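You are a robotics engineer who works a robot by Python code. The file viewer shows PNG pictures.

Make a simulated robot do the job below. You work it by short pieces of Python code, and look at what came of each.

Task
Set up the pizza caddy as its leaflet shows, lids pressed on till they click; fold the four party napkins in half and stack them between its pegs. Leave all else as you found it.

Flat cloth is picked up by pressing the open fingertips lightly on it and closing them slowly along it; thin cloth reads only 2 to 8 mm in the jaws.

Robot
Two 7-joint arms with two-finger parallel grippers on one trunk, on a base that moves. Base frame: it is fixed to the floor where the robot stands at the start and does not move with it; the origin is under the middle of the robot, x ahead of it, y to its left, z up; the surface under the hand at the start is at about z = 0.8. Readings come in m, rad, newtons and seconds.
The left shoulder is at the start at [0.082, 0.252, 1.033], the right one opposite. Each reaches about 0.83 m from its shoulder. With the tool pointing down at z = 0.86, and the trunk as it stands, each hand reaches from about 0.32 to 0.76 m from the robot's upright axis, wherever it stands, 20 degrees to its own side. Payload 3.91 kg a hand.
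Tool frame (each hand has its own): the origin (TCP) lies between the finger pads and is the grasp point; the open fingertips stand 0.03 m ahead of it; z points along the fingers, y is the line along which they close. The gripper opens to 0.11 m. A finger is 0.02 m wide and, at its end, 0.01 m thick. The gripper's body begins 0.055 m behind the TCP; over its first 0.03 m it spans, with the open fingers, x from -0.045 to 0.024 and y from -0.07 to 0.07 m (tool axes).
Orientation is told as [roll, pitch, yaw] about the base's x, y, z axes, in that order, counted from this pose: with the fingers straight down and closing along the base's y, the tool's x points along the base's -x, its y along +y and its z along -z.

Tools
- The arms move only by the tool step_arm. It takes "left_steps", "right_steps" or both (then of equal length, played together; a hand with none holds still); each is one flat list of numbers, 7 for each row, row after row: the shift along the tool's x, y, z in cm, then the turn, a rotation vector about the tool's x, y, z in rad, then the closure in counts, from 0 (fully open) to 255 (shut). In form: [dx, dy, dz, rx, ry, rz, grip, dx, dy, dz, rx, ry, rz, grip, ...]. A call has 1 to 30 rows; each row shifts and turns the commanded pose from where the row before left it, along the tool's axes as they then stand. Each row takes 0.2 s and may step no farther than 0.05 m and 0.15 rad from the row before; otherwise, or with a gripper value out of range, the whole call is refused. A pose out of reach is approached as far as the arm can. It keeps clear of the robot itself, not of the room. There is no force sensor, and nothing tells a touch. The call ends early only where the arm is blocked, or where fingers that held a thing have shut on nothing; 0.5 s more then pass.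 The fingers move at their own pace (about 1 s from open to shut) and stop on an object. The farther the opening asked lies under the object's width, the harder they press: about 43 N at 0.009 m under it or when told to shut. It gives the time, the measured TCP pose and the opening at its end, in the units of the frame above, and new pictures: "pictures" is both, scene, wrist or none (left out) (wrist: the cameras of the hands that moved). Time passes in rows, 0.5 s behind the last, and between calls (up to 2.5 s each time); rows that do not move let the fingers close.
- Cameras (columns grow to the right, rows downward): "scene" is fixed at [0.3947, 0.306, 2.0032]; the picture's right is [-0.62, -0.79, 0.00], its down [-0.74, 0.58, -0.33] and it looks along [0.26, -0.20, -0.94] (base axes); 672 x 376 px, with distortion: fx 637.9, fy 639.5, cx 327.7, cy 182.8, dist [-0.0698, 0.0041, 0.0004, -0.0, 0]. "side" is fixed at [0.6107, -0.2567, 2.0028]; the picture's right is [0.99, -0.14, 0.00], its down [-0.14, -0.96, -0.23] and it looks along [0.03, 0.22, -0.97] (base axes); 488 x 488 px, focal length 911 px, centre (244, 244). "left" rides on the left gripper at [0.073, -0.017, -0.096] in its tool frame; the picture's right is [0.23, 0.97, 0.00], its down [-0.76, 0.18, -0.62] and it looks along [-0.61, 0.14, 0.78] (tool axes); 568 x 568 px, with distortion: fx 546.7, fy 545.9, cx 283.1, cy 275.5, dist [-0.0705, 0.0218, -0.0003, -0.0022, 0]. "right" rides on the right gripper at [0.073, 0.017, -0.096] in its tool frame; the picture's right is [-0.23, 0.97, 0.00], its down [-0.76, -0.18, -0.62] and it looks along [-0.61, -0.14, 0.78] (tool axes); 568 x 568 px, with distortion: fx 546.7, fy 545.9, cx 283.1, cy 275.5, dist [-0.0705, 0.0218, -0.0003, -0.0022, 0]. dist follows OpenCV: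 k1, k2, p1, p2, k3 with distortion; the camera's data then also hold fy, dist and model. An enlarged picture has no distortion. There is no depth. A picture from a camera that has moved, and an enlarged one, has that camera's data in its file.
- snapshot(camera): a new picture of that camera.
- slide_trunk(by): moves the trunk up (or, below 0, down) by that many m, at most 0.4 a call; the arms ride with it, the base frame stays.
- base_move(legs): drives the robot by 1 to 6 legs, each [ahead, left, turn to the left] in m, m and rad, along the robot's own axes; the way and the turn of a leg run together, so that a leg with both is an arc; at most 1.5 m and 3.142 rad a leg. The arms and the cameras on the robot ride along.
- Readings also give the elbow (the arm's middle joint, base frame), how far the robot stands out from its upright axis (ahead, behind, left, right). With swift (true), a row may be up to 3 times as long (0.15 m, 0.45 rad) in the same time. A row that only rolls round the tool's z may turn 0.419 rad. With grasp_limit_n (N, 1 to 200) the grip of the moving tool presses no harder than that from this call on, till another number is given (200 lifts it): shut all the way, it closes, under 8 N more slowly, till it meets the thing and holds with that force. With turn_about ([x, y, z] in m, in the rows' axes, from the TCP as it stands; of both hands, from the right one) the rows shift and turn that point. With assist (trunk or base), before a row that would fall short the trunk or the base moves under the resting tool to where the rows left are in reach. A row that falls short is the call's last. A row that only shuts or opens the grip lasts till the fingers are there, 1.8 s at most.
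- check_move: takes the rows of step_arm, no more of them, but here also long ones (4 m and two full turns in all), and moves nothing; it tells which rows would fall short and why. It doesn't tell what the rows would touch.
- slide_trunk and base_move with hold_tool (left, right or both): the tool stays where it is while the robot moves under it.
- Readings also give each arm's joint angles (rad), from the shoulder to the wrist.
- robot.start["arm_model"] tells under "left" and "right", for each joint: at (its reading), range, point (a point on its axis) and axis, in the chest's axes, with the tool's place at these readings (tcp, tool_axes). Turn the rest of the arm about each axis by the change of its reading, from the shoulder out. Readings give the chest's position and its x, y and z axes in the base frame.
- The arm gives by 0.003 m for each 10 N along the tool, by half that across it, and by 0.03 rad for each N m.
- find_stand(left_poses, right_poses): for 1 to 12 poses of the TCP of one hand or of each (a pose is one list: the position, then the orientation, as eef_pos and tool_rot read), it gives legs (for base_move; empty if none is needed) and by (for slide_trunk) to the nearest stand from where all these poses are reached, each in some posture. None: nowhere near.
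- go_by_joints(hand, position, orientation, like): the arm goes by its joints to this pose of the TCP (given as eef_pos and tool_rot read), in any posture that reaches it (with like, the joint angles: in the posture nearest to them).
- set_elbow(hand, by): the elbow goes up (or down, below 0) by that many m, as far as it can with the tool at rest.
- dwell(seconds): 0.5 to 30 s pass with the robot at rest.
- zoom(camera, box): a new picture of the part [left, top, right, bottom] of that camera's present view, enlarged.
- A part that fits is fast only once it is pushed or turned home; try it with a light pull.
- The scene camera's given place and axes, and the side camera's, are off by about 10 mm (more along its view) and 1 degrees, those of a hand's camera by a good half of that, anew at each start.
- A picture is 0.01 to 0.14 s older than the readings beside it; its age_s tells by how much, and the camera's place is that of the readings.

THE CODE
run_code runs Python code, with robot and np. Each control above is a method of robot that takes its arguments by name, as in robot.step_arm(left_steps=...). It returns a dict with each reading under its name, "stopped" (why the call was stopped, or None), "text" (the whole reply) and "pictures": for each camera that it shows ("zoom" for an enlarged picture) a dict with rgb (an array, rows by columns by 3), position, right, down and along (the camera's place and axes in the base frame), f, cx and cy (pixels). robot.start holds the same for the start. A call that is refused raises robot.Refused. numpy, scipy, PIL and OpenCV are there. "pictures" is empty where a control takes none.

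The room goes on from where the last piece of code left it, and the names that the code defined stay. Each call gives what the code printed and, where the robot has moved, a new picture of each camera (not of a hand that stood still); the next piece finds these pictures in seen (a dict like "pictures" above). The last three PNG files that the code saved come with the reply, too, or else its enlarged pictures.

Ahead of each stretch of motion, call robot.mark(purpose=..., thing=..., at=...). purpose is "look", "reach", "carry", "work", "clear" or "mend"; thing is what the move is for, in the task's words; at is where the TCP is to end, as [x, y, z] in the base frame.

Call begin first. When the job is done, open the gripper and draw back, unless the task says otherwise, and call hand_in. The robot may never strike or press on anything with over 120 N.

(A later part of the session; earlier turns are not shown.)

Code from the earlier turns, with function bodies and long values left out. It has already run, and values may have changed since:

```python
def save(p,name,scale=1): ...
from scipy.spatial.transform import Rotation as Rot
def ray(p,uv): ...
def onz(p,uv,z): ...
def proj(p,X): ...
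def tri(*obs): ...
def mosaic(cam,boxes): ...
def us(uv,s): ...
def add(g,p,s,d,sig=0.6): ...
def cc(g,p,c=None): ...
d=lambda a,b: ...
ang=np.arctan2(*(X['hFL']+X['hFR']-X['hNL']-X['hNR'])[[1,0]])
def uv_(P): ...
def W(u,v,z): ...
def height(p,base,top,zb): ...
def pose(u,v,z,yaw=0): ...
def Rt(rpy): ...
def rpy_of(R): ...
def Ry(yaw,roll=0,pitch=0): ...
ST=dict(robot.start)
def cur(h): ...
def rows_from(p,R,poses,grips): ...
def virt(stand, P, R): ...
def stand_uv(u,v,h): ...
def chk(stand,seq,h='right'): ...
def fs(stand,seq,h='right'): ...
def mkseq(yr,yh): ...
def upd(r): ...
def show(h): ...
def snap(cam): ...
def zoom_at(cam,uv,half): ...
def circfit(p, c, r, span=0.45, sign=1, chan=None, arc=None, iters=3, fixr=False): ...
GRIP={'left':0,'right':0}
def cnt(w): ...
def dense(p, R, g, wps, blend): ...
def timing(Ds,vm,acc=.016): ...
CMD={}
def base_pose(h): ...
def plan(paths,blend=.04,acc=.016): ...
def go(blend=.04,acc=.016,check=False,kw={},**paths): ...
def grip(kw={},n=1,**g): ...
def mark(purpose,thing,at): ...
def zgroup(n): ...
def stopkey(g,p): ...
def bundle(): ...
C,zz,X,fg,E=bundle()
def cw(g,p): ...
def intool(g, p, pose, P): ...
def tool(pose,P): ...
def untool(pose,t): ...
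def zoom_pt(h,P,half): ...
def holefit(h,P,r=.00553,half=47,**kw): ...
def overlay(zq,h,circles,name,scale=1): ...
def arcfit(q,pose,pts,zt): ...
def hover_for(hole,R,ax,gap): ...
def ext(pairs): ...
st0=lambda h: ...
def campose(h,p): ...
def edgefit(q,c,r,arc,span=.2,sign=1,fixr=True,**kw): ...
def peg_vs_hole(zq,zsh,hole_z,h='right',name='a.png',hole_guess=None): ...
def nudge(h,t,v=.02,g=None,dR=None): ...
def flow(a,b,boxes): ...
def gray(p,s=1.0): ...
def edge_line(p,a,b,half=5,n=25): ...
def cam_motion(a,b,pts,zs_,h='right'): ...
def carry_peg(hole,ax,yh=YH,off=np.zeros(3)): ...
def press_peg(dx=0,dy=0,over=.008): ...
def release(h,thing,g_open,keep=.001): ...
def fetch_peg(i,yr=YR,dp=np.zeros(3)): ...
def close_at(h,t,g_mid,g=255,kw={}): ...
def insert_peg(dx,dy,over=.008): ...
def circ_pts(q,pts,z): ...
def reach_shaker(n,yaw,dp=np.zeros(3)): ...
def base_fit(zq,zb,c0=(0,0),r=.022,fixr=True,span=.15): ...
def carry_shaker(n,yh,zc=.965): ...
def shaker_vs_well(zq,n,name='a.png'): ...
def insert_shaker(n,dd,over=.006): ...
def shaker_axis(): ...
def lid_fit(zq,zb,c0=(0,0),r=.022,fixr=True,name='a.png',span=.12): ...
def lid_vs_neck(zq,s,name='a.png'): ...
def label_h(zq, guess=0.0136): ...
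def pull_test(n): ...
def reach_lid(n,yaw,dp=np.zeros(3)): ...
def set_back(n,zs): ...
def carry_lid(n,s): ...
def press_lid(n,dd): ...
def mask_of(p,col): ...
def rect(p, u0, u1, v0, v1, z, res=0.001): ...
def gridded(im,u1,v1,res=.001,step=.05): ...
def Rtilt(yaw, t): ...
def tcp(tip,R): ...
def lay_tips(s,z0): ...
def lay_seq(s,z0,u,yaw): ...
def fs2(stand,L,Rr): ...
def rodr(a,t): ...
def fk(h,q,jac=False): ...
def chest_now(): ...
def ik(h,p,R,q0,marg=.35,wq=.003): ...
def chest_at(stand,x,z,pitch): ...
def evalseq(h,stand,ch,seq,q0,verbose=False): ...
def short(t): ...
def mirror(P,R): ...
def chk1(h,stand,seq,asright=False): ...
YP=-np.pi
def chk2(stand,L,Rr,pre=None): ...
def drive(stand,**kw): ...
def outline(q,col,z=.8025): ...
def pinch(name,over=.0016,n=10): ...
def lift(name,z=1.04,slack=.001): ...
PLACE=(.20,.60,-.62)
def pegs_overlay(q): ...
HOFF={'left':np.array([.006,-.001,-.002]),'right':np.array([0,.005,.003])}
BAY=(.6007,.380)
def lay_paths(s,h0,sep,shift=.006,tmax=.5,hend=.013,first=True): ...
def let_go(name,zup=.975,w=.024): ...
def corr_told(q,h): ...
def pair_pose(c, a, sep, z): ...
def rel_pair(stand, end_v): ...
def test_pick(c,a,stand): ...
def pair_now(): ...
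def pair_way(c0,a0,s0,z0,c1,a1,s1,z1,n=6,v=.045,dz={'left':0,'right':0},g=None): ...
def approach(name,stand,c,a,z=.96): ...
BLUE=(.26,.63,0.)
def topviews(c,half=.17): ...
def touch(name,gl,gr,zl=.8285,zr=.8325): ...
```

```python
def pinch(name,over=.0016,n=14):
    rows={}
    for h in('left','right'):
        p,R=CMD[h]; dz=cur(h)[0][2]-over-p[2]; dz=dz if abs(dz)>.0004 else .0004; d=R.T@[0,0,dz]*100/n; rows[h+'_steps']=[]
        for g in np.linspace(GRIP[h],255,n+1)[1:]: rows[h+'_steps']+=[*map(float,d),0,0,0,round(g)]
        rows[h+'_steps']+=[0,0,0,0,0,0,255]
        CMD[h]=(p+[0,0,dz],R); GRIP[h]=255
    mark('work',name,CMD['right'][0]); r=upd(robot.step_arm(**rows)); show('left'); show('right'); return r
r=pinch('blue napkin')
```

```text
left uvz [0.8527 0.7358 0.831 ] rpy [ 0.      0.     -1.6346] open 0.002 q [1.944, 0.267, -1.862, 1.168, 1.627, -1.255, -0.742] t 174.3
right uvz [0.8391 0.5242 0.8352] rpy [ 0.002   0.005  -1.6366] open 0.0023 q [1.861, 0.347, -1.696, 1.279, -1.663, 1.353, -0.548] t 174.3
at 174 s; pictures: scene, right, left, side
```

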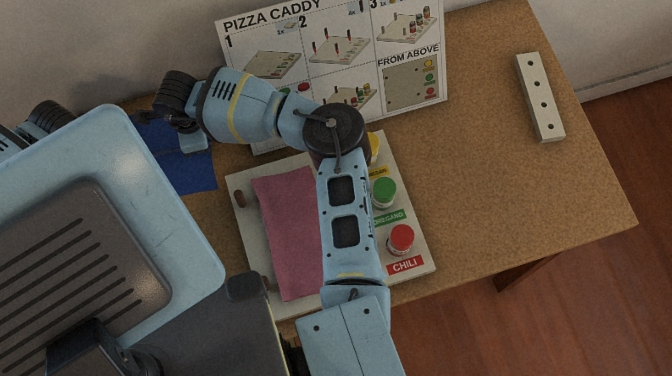

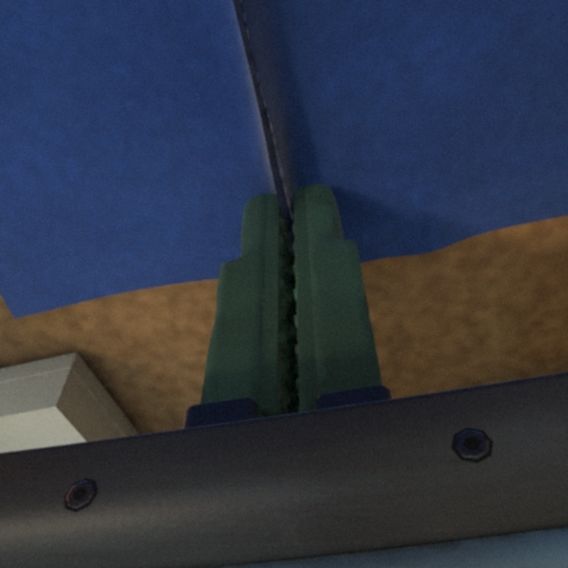

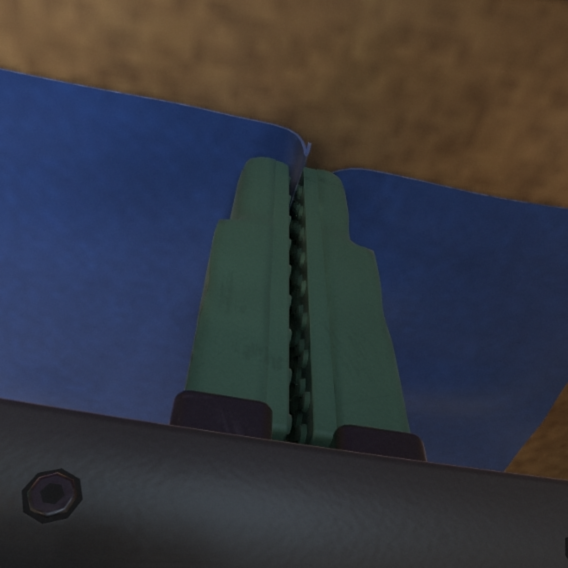

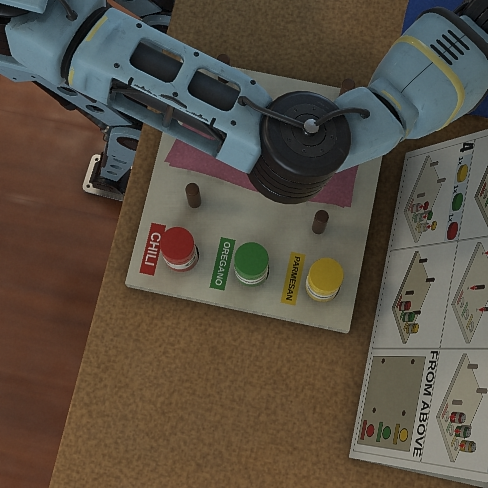

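```python
def bright(im,g=1.6): return np.clip(im.astype(float)*g,0,255).astype(np.uint8)
save(bright(np.hstack([zoom_at('left',(305,175),60)['rgb'],zoom_at('right',(270,140),110)['rgb']]),2),'b.png')
topviews((.845,.63))
```

```text
at 174 s; pictures: b.png, a.png
```

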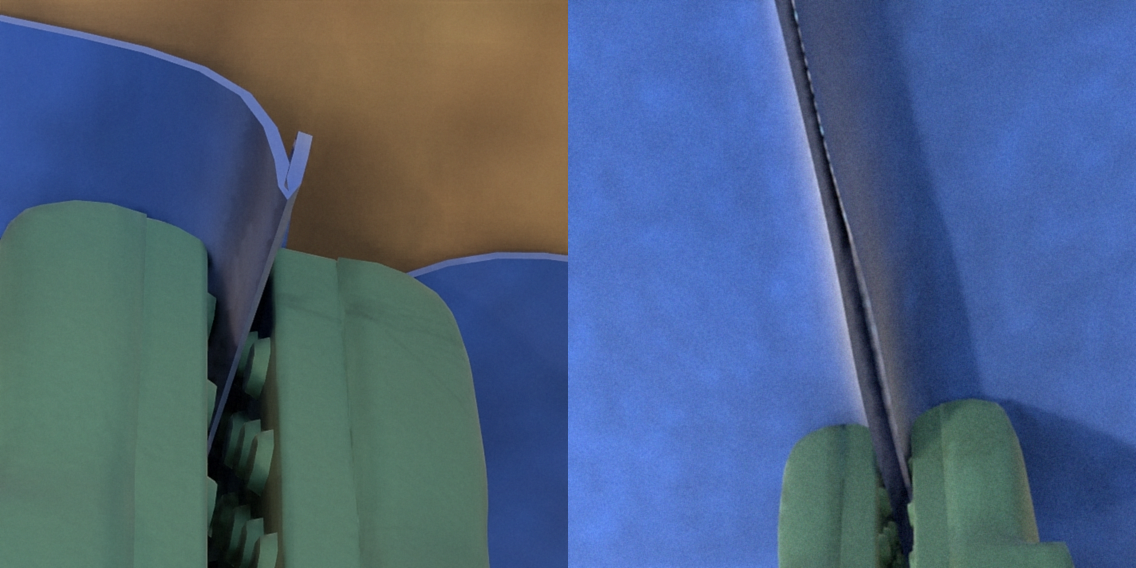

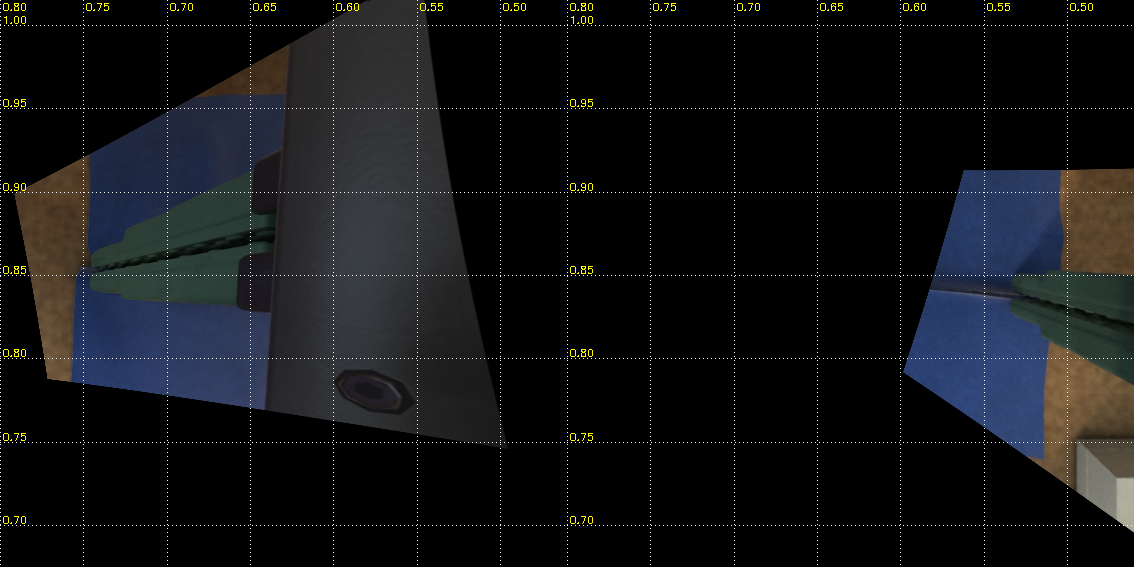

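```python
def lift_turn(name,stand,end_v,z=1.045):
    c0,a0,s0=pair_now(); dz={h:cur(h)[0][2]-.8335 for h in('left','right')}; s1=s0-.002
    x0,y0,t0=ST['robot x, y, heading']; here=(*uv_(np.array([x0,y0,0]))[:2],t0-ang); c2,a2=rel_pair(here,end_v)
    L1,R1=pair_way(c0,a0,s0,.8335,c0,a0,s1,.86,1,.015,dz); L2,R2=pair_way(c0,a0,s1,.86,c0,a0,s1,.965,1,.032,dz)
    L3,R3=pair_way(c0,a0,s1,.965,c0*.7+c2*.3,a0*.7+a2*.3,s1,1.02,2,.034,dz); L4,R4=pair_way(c0*.7+c2*.3,a0*.7+a2*.3,s1,1.02,c2,a2,s1,z,4,.034,dz)
    paths=dict(left=L1+L2+L3+L4,right=R1+R2+R3+R4); k=go(check=True,blend=.02,acc=.01,**paths); print(k)
    if 'every' in k[1]: mark('work',name,R4[-1][0]); go(blend=.02,acc=.01,**paths)
lift_turn('blue napkin',BLUE,.42)
```

```text
(17, 'every row is in reach')
left uvz [0.776  0.7818 1.0431] rpy [-0.002  -0.007  -2.5126] open 0.002 q [2.279, 0.569, -1.681, 1.665, 1.799, -1.585, -1.435] t 178.2
   rows 17 err mm [0.9 0.6 0.6]
right uvz [0.6048 0.6581 1.0473] rpy [-0.001  -0.002  -2.5146] open 0.0023 q [2.271, 0.176, -1.527, 1.962, -1.304, 1.555, 1.168] t 178.2
   rows 17 err mm [-0.   0.4  0.6]
at 178 s; pictures: scene, right, left, side
```

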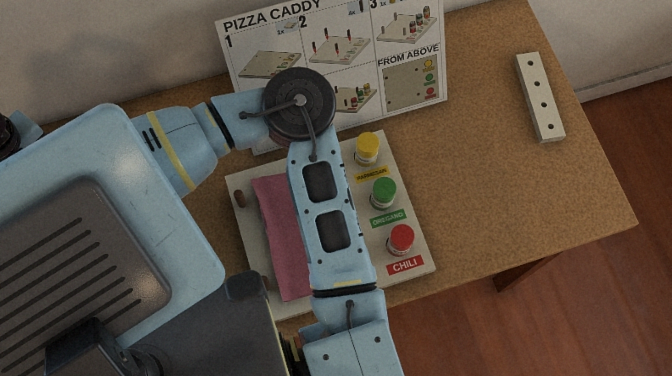

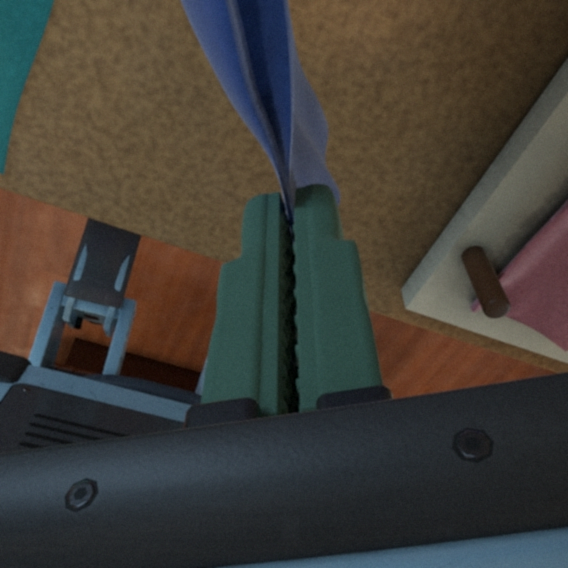

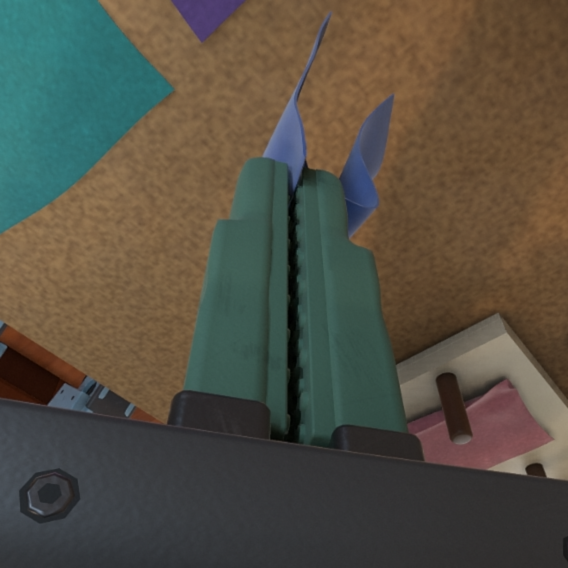

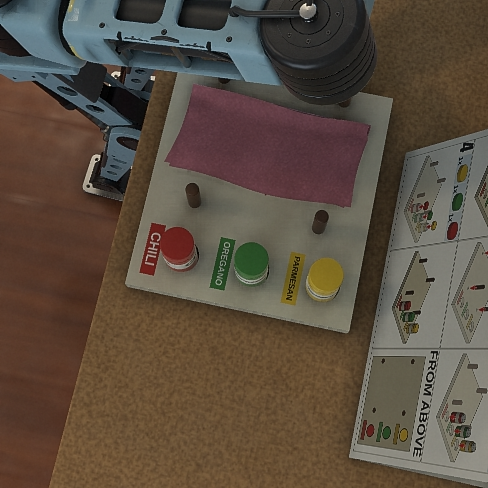

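```python
save(bright(np.hstack([zoom_at('left',(330,130),125)['rgb'],zoom_at('right',(265,120),120)['rgb']]),1.7),'b.png')
```

```text
at 179 s; pictures: b.png
```

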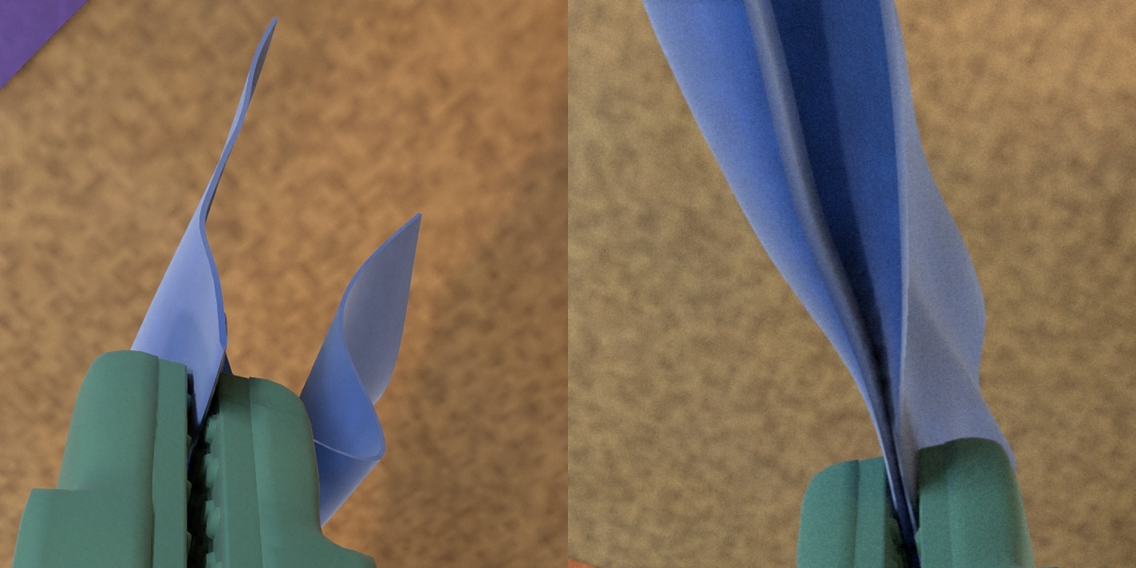

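```python
mark('carry','blue napkin',W(.498,.42,1.047)); r=drive(PLACE)
zq=robot.zoom(camera='side',box=[130,10,420,260])['pictures']['zoom']; save(bright(zq['rgb']),'a.png',1.7)
```

```text
stand [0.2055 0.6026] -0.622
left uvz [0.7087 0.42   1.0433] rpy [ 0.     -0.004   3.1334] open 0.002 q [2.279, 0.572, -1.679, 1.669, 1.796, -1.583, -1.438] t 181.6
right uvz [0.4976 0.4204 1.0475] rpy [-0.002  -0.001   3.1374] open 0.0023 q [2.271, 0.176, -1.527, 1.96, -1.304, 1.555, 1.166] t 181.6
at 182 s; pictures: scene, right, left, side, a.png
```

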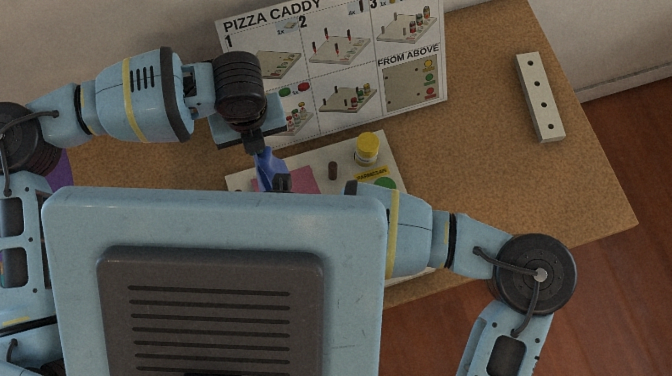

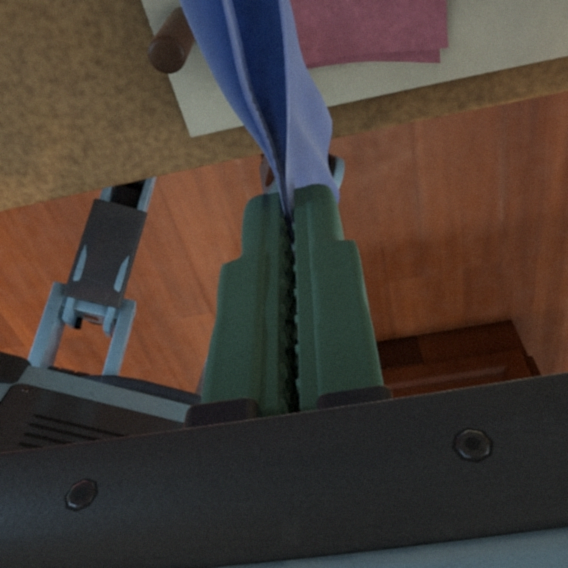

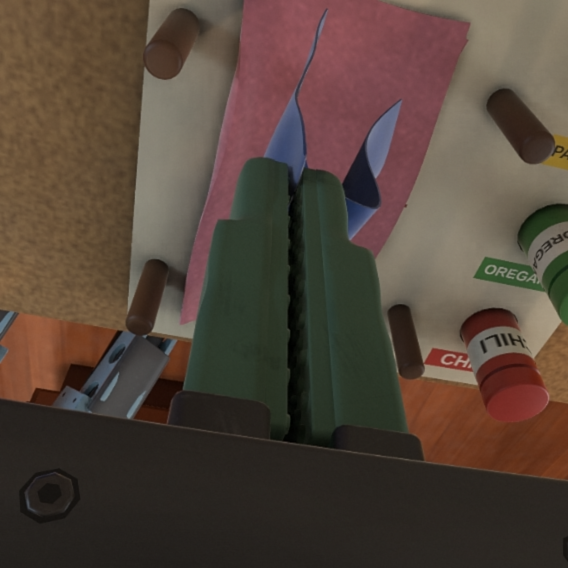

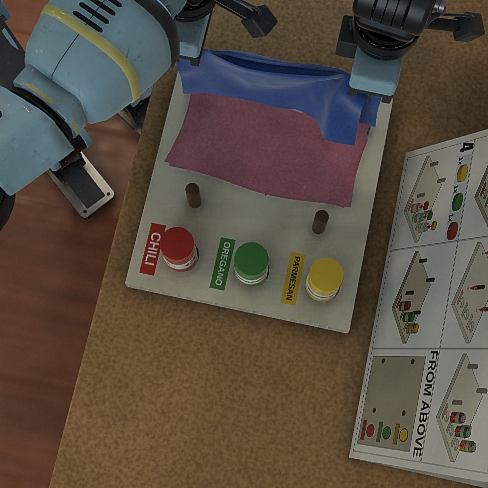

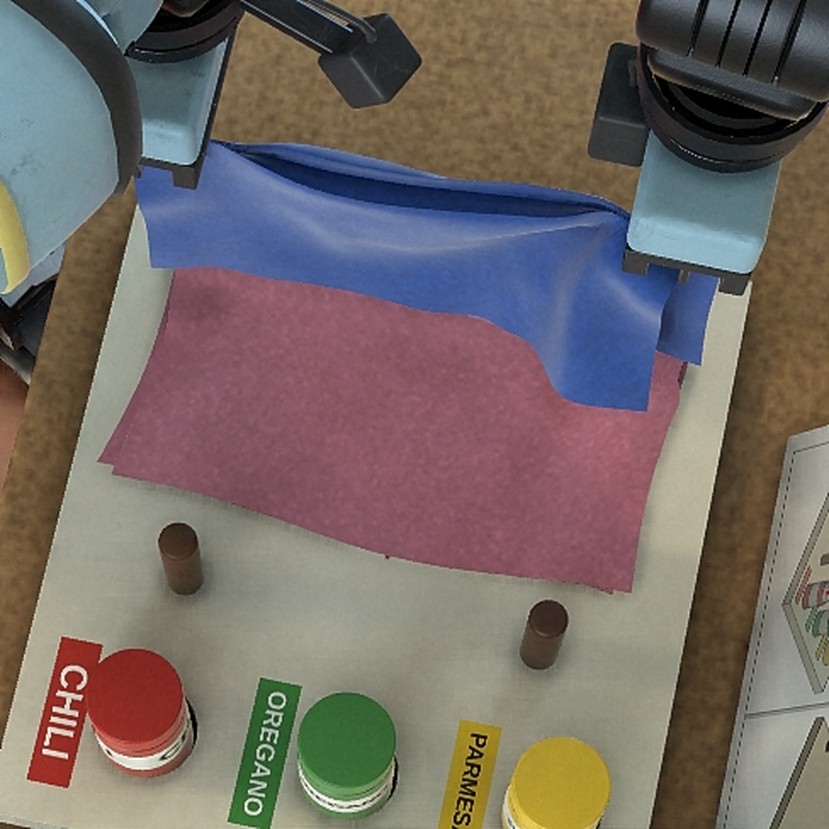

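```python
ql,qs=corr_told(cc('left',seen['left']),'left'),cc('side',zq)
for n,a,b in(('flared corner',(402,99),(647,410)),('other corner',(327,8),(701,364))):
    P,e=tri((ql,a),(qs,us(b,1.7))); print(n,uv_(P),e)
for b in((565,400),(480,318),(150,268),(320,285)): print([uv_(onz(qs,us(b,1.7),z)) for z in(.905,.915)])
```

```text
flared corner [0.7072 0.3761 0.9317] [0.0005, 0.0005]
other corner [0.7276 0.4099 0.9118] [0.0007, 0.0007]
[array([0.6724, 0.3829, 0.905 ]), array([0.6722, 0.3792, 0.915 ])]
[array([0.6277, 0.4133, 0.905 ]), array([0.6279, 0.4093, 0.915 ])]
[array([0.4771, 0.406 , 0.905 ]), array([0.4787, 0.402 , 0.915 ])]
[array([0.554 , 0.4139, 0.905 ]), array([0.5549, 0.4099, 0.915 ])]
at 182 s; pictures: none, as the robot has not moved
```

```python
zq1=zoom_at('left',(172,50),50); zq2=zoom_at('right',(172,50),50); zq3=zoom_at('left',(520,125),48)
save(bright(np.hstack([zq1['rgb'],zq2['rgb']]),2),'a.png')
for h,uv,n in(('left',(163,60),'hFL'),('right',(167,56),'hNL'),('left',(536,148),'hFR'),('left',(138,323),'hNL')):
    q=cc(h,seen[h]); print(h,n,uv_(onz(q,uv,.8865+HOFF[h][2])-X[n]))
show('left');show('right')
```

```text
left hFL [ 0.0047 -0.0005  0.0558]
right hNL [0.0013 0.0028 0.0608]
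left hFR [0.0053 0.0006 0.0558]
left hNL [ 0.0081 -0.0009  0.0558]
left uvz [0.7087 0.42   1.0433] rpy [ 0.     -0.004   3.1334] open 0.002 q [2.279, 0.572, -1.679, 1.669, 1.796, -1.583, -1.438] t 181.6
right uvz [0.4976 0.4204 1.0475] rpy [-0.002  -0.001   3.1374] open 0.0023 q [2.271, 0.176, -1.527, 1.96, -1.304, 1.555, 1.166] t 181.6
at 182 s; pictures: a.png
```

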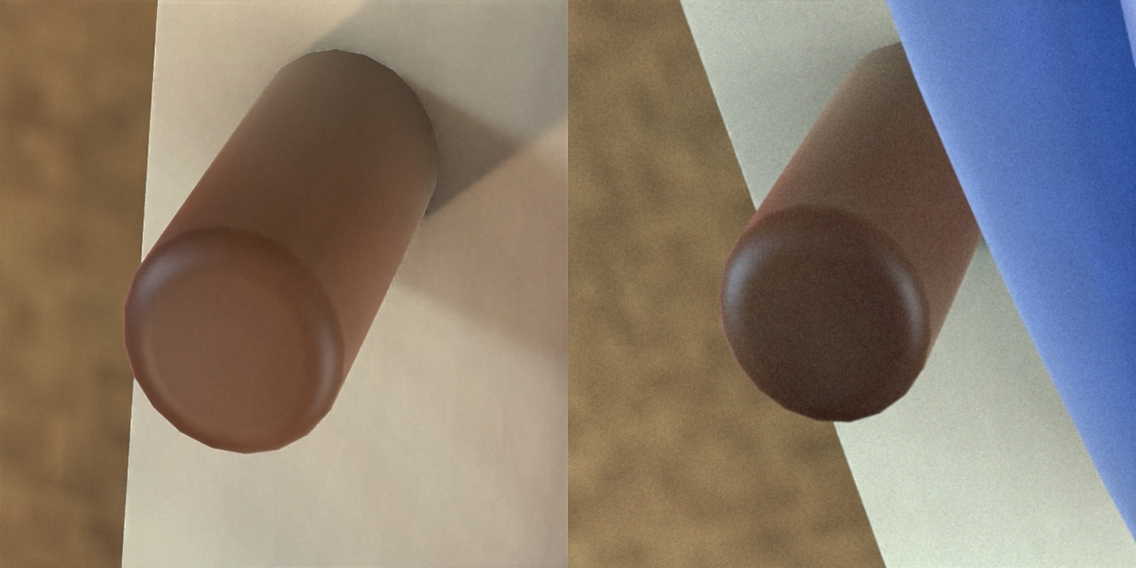

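```python
def lay_way(way,uL,uR):
    paths={}
    for h,u in(('left',uL),('right',uR)):
        o=HOFF[h]; paths[h]=[(tcp(W(u,v+o[1]*.8,.8287+hh+o[2]),Rtilt(YP,t)),Rtilt(YP,t),None,vm) for v,hh,t,vm in way]
    return paths
paths=lay_way([(.349,.172,0,.02),(.348,.135,0,.018),(.335,.104,.06,.014),(.384,.066,.3,.016),(.425,.021,.43,.014)],.7107,.4967)
c=go(check=True,blend=.012,acc=.007,**paths); print(c)
if 'every' in c[1]:
    mark('carry','blue napkin',paths['right'][-1][0]); r=go(blend=.012,acc=.007,**paths)
zq=robot.zoom(camera='side',box=[130,30,400,260])['pictures']['zoom']; save(bright(zq['rgb']),'a.png',1.7)
```

```text
(19, 'every row is in reach')
left uvz [0.7099 0.4366 0.8741] rpy [0.433  0.002  3.1424] open 0.002 q [1.923, 0.845, -1.77, 1.934, 1.323, -0.918, -1.363] t 186.5
   rows 19 err mm [-0.8 -0.1 -0.9]
right uvz [0.4969 0.4416 0.8791] rpy [ 0.429  -0.004   3.1444] open 0.0023 q [2.073, -0.173, -1.906, 1.848, -1.684, 1.646, 1.4] t 186.5
   rows 19 err mm [ 0.2  0.1 -0.9]
at 186 s; pictures: scene, right, left, side, a.png
```

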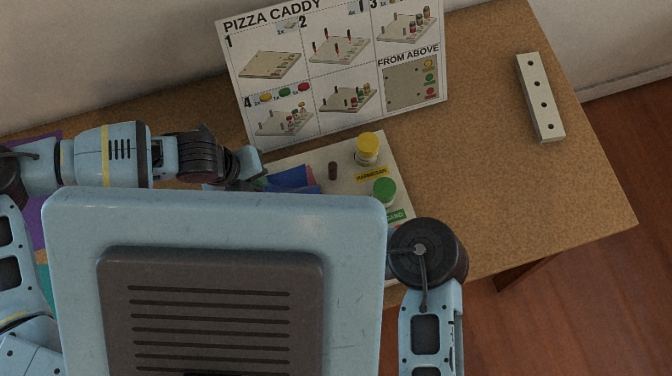

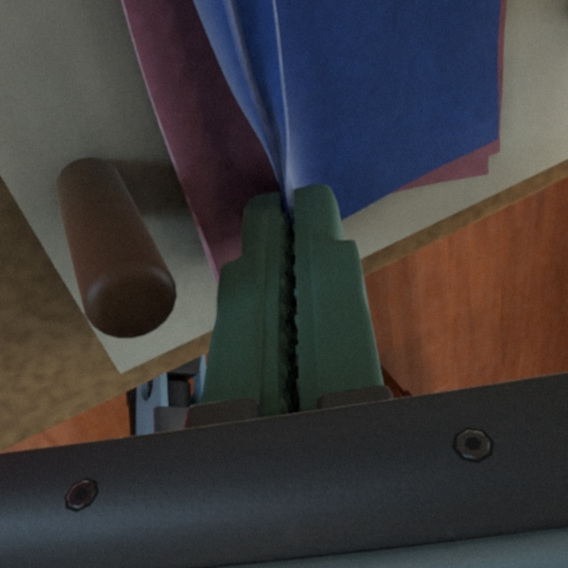

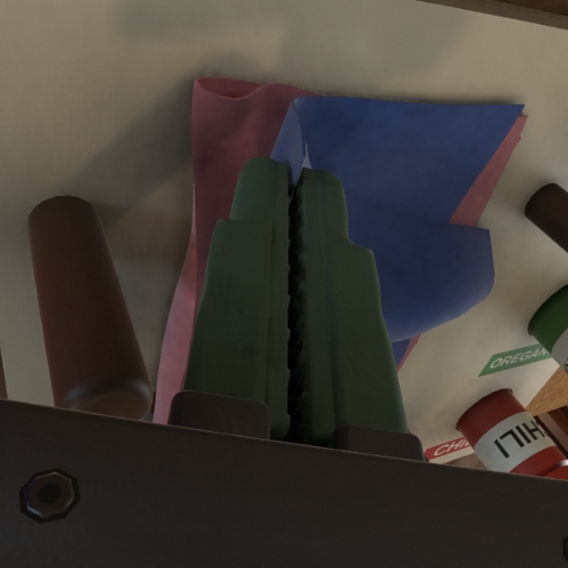

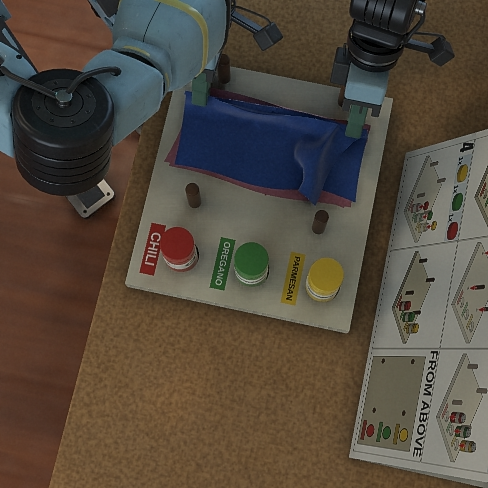

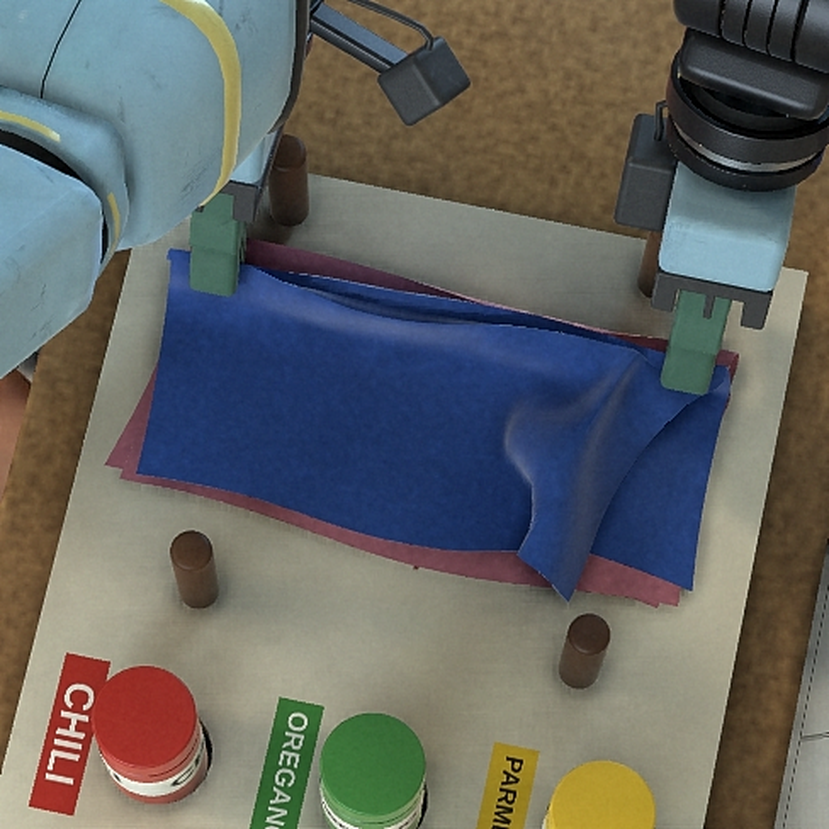

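```python
r=let_go('blue napkin',zup=.965)
zq=robot.zoom(camera='side',box=[150,50,390,240])['pictures']['zoom']; save(bright(zq['rgb']),'a.png',1.7)
```

```text
left uvz [0.7235 0.4504 0.9649] rpy [-0.001   0.002   3.1424] open 0.0609 q [2.173, 0.67, -1.761, 1.759, 1.672, -1.459, -1.443] t 189.7
   rows 9 err mm [ 0.3 -0.9 -0.1]
right uvz [0.4842 0.4565 0.9644] rpy [ 0.     -0.003   3.1424] open 0.0583 q [2.075, 0.086, -1.599, 2.023, -1.527, 1.525, 1.309] t 189.7
   rows 9 err mm [ 0.   0.4 -0.6]
at 190 s; pictures: scene, right, left, side, a.png
```

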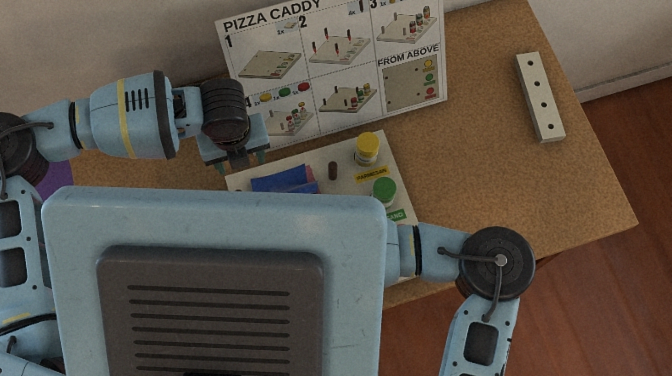

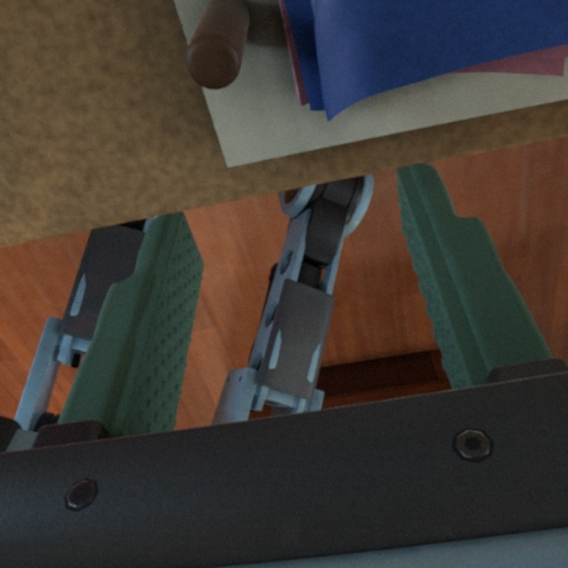

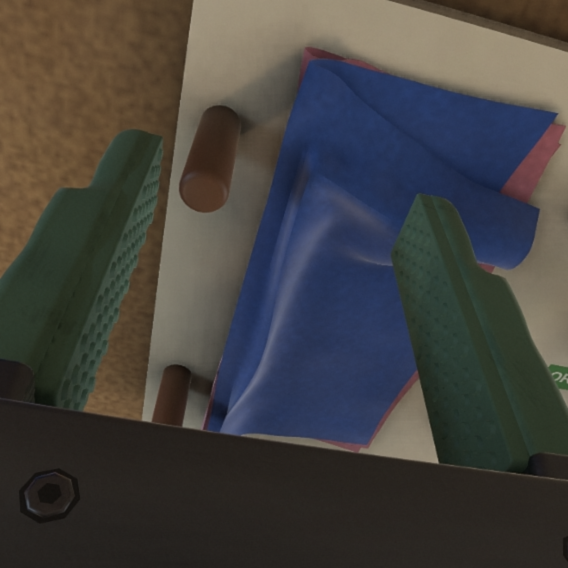

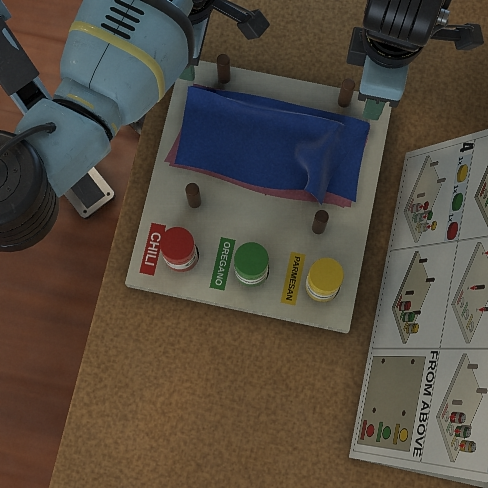

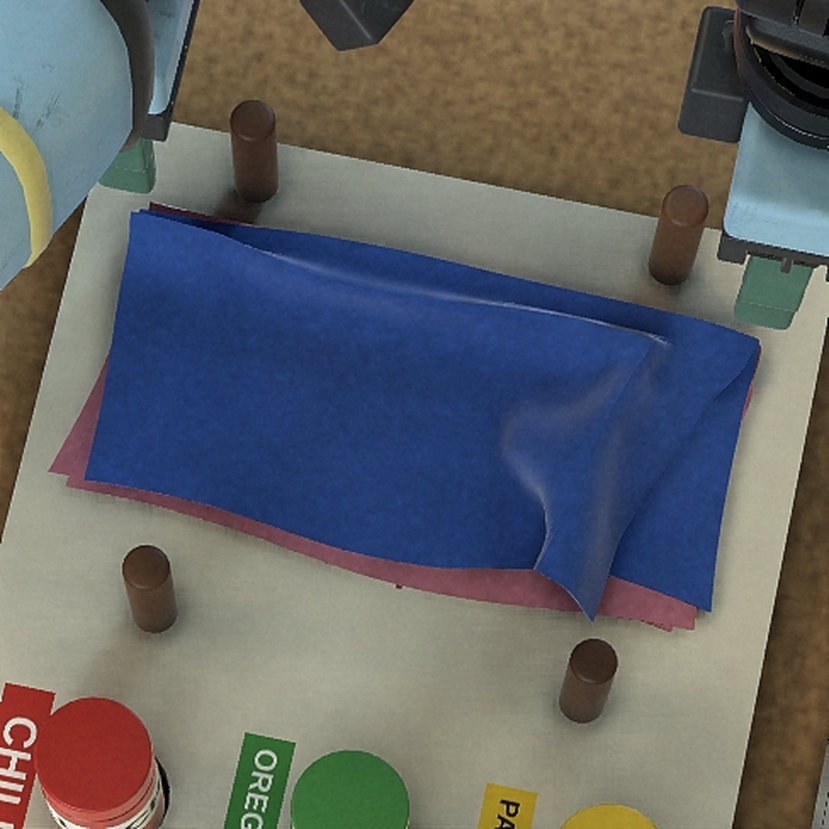

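```python
zq=robot.zoom(camera='side',box=[275,100,385,215])['pictures']['zoom']; zq1=zoom_at('left',(420,165),148)
def enh(im): 
    im=im.astype(float); return np.clip(255*(im/255*2.0)**.8,0,255).astype(np.uint8)
save(enh(zq['rgb']),'a.png',1.8); save(enh(zq1['rgb']),'b.png',1.6)
q=dict(cc('side',zq)); q['rgb']=enh(q['rgb']); q2=corr_told(cc('left',zq1),'left'); q2['rgb']=enh(q2['rgb'])
save(np.hstack([gridded(rect(k,.60,.76,.28,.48,.836,.00035),.76,.48,.00035,.02) for k in(q,q2)]),'c.png')
```

```text
at 190 s; pictures: a.png, b.png, c.png
```

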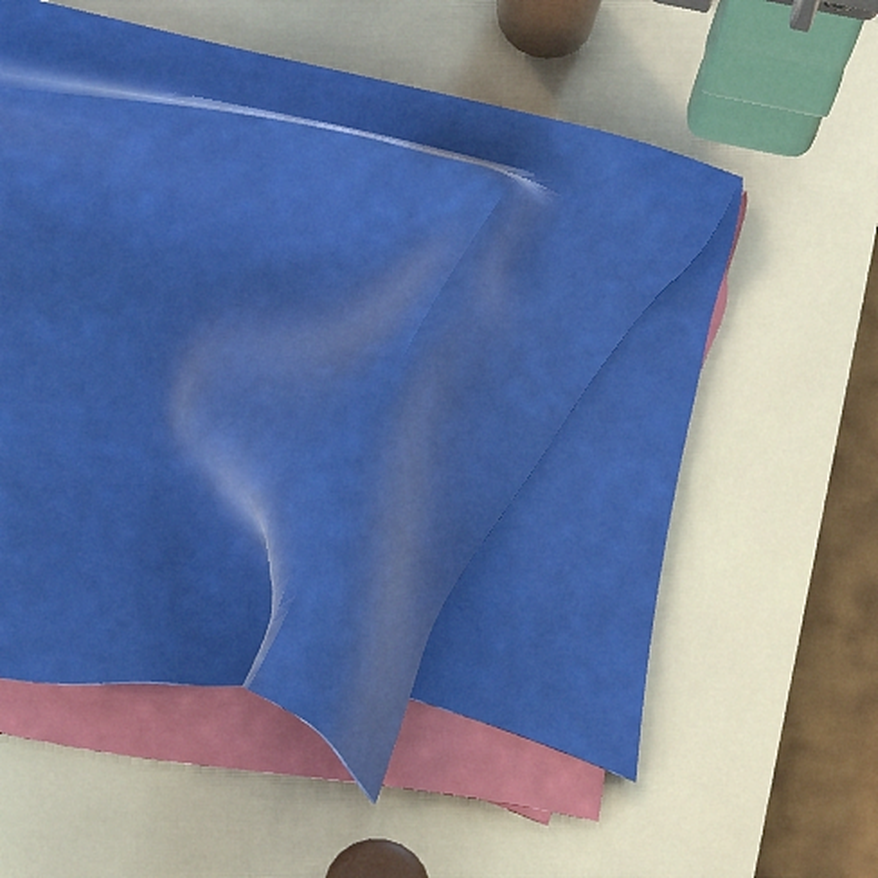

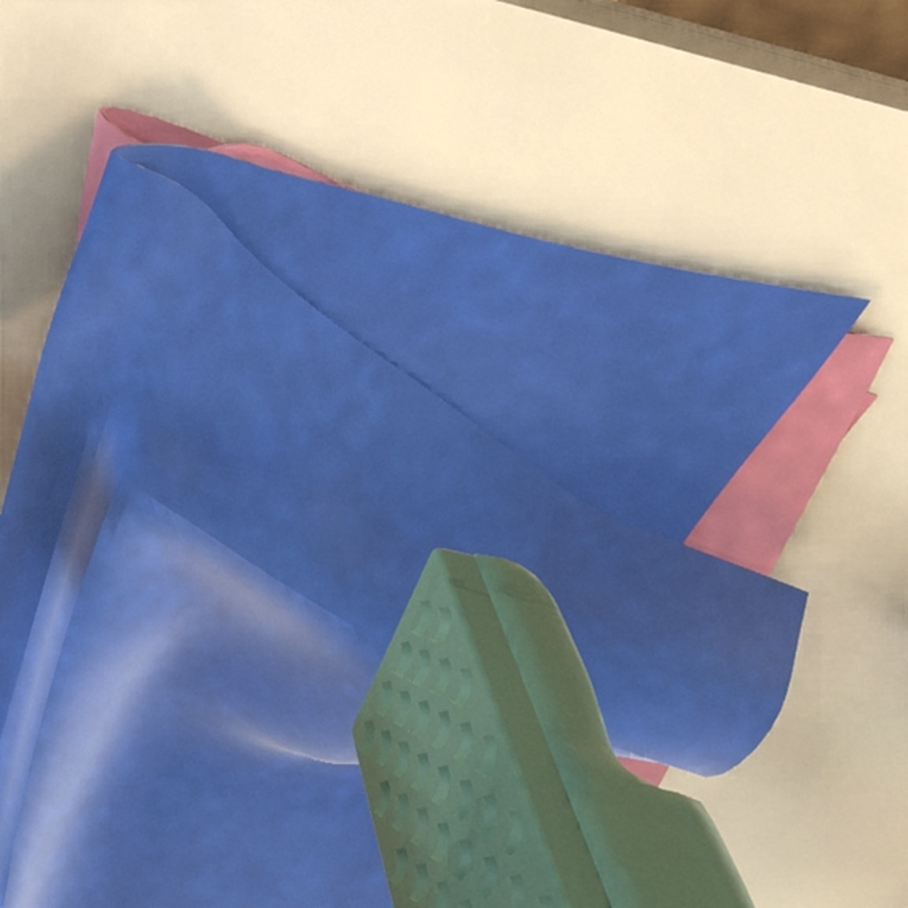

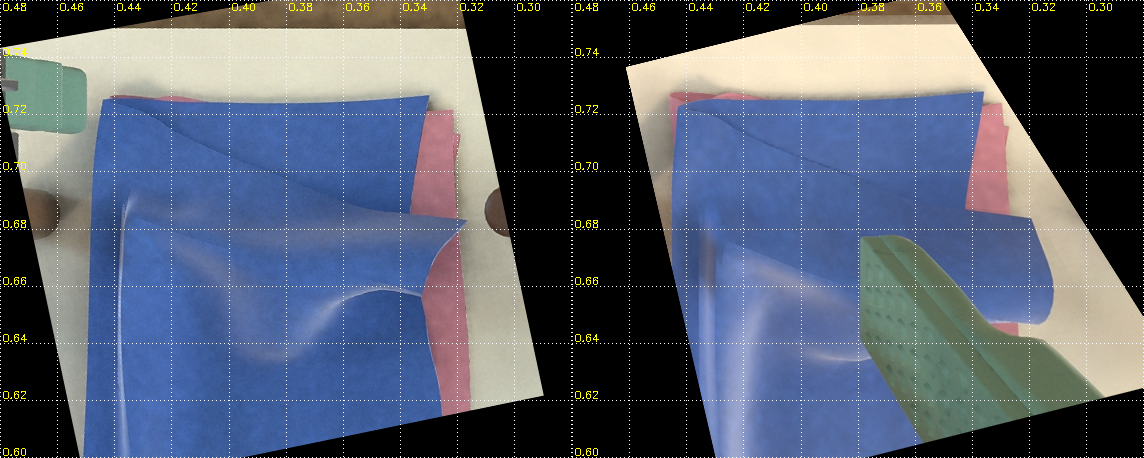

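```python
Ra=Ry(YP-.25); aL=W(.694,.3895,.8605); aR=W(.496,.386,.862); gsm=cnt(.006)
paths=dict(left=[(np.r_[aL[:2],.94],Ra,gsm),(aL+[0,0,.022],Ra,None,.025),(aL,Ra,None,.007)],right=[(np.r_[aR[:2],.94],Ry(YP)),(aR+[0,0,.022],Ry(YP),None,.025),(aR,Ry(YP),None,.007)])
c=go(check=True,blend=[.02,.004,0],**paths); print(c)
if 'every' in c[1]:
    mark('mend','blue napkin',aL); r=go(blend=[.02,.004,0],**paths)
save(enh(zoom_at('left',(330,200),200)['rgb']),'a.png',1.4)
```

```text
(9, 'every row is in reach')
left uvz [0.6936 0.3889 0.86  ] rpy [-0.002  -0.002   2.8894] open 0.0055 q [1.981, 0.454, -1.824, 1.585, 1.536, -1.304, -1.627] t 191.9
   rows 9 err mm [-0.4 -0.6 -0.5]
right uvz [0.4962 0.3862 0.8638] rpy [ 0.     -0.002   3.1414] open 0.0583 q [1.918, 0.248, -1.777, 1.97, -1.749, 1.398, 1.124] t 191.9
   rows 9 err mm [0.2 0.2 1.8]
at 192 s; pictures: scene, right, left, side, a.png
```

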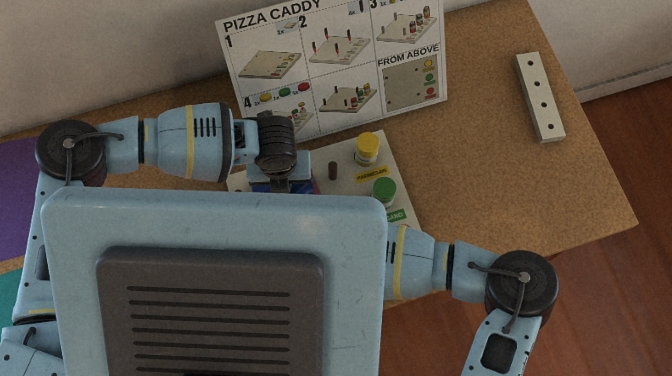

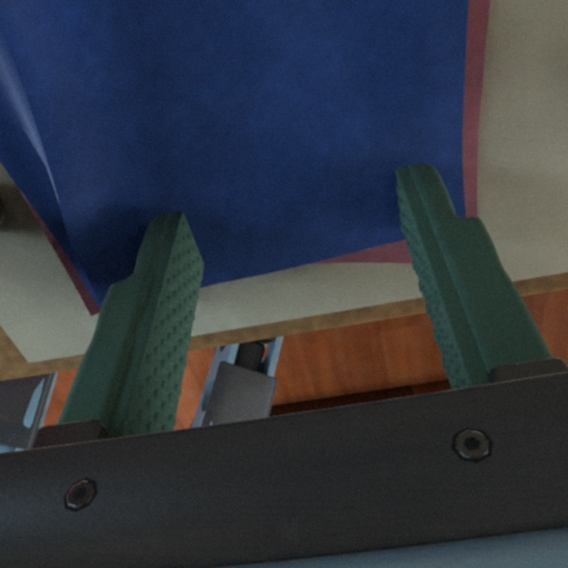

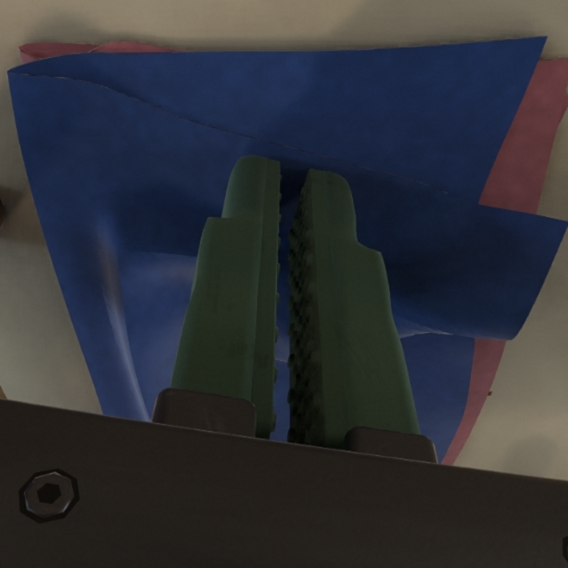

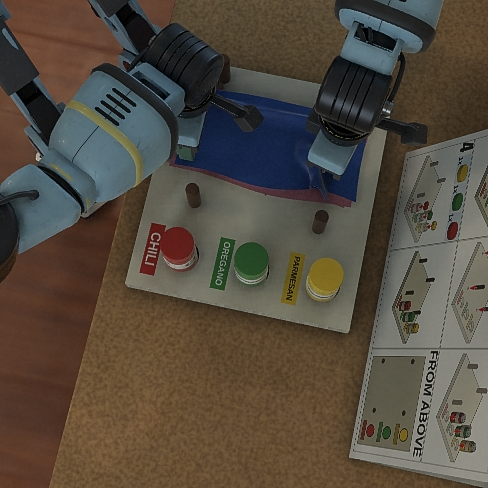

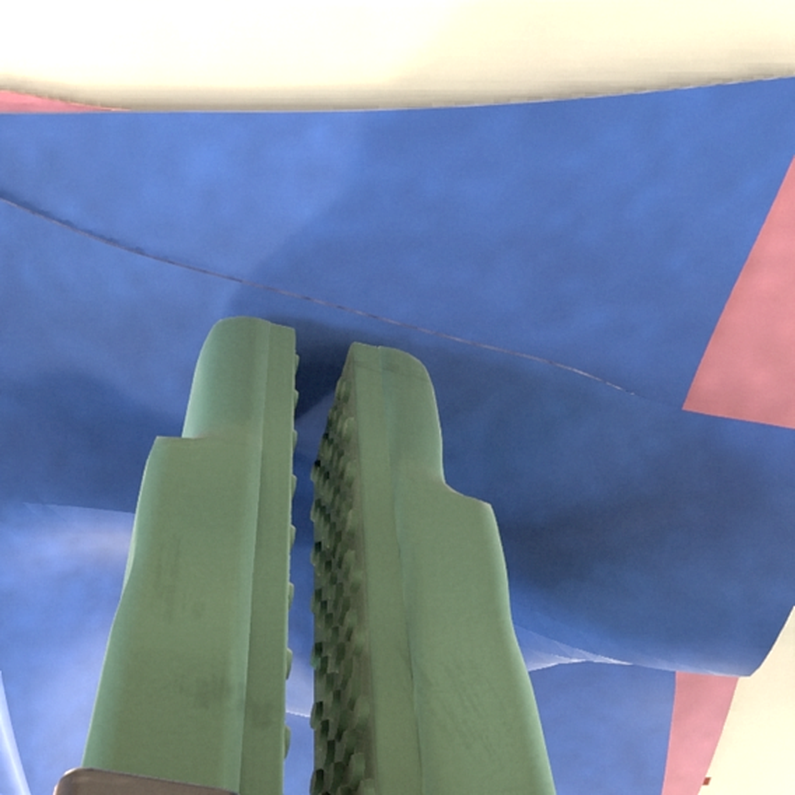

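```python
aL=np.r_[aL[:2],.8578]; aR=np.r_[aR[:2],.8595]; b1=aL+W(.012,.002,0); Rb=Ry(YP-.05)
mark('mend','blue napkin',b1)
r=go(blend=.0005,left=[(aL,Ra,None,.003),(b1,Rb,None,.014)],right=[(aR,Ry(YP),None,.003),(aR,Ry(YP),None,.014)])
zq=robot.zoom(camera='side',box=[150,50,390,240])['pictures']['zoom']; save(enh(zq['rgb']),'a.png',1.5)
```

```text
left uvz [0.7047 0.391  0.8587] rpy [ 0.003  -0.002   3.0904] open 0.0055 q [1.981, 0.463, -1.829, 1.559, 1.545, -1.293, -1.463] t 193.6
   rows 7 err mm [-1.3 -0.5  0.9]
right uvz [0.4963 0.3862 0.8636] rpy [0.     0.     3.1404] open 0.0583 q [1.916, 0.248, -1.777, 1.969, -1.749, 1.398, 1.122] t 193.6
   rows 7 err mm [0.3 0.2 4.1]
at 194 s; pictures: scene, left, side, a.png
```

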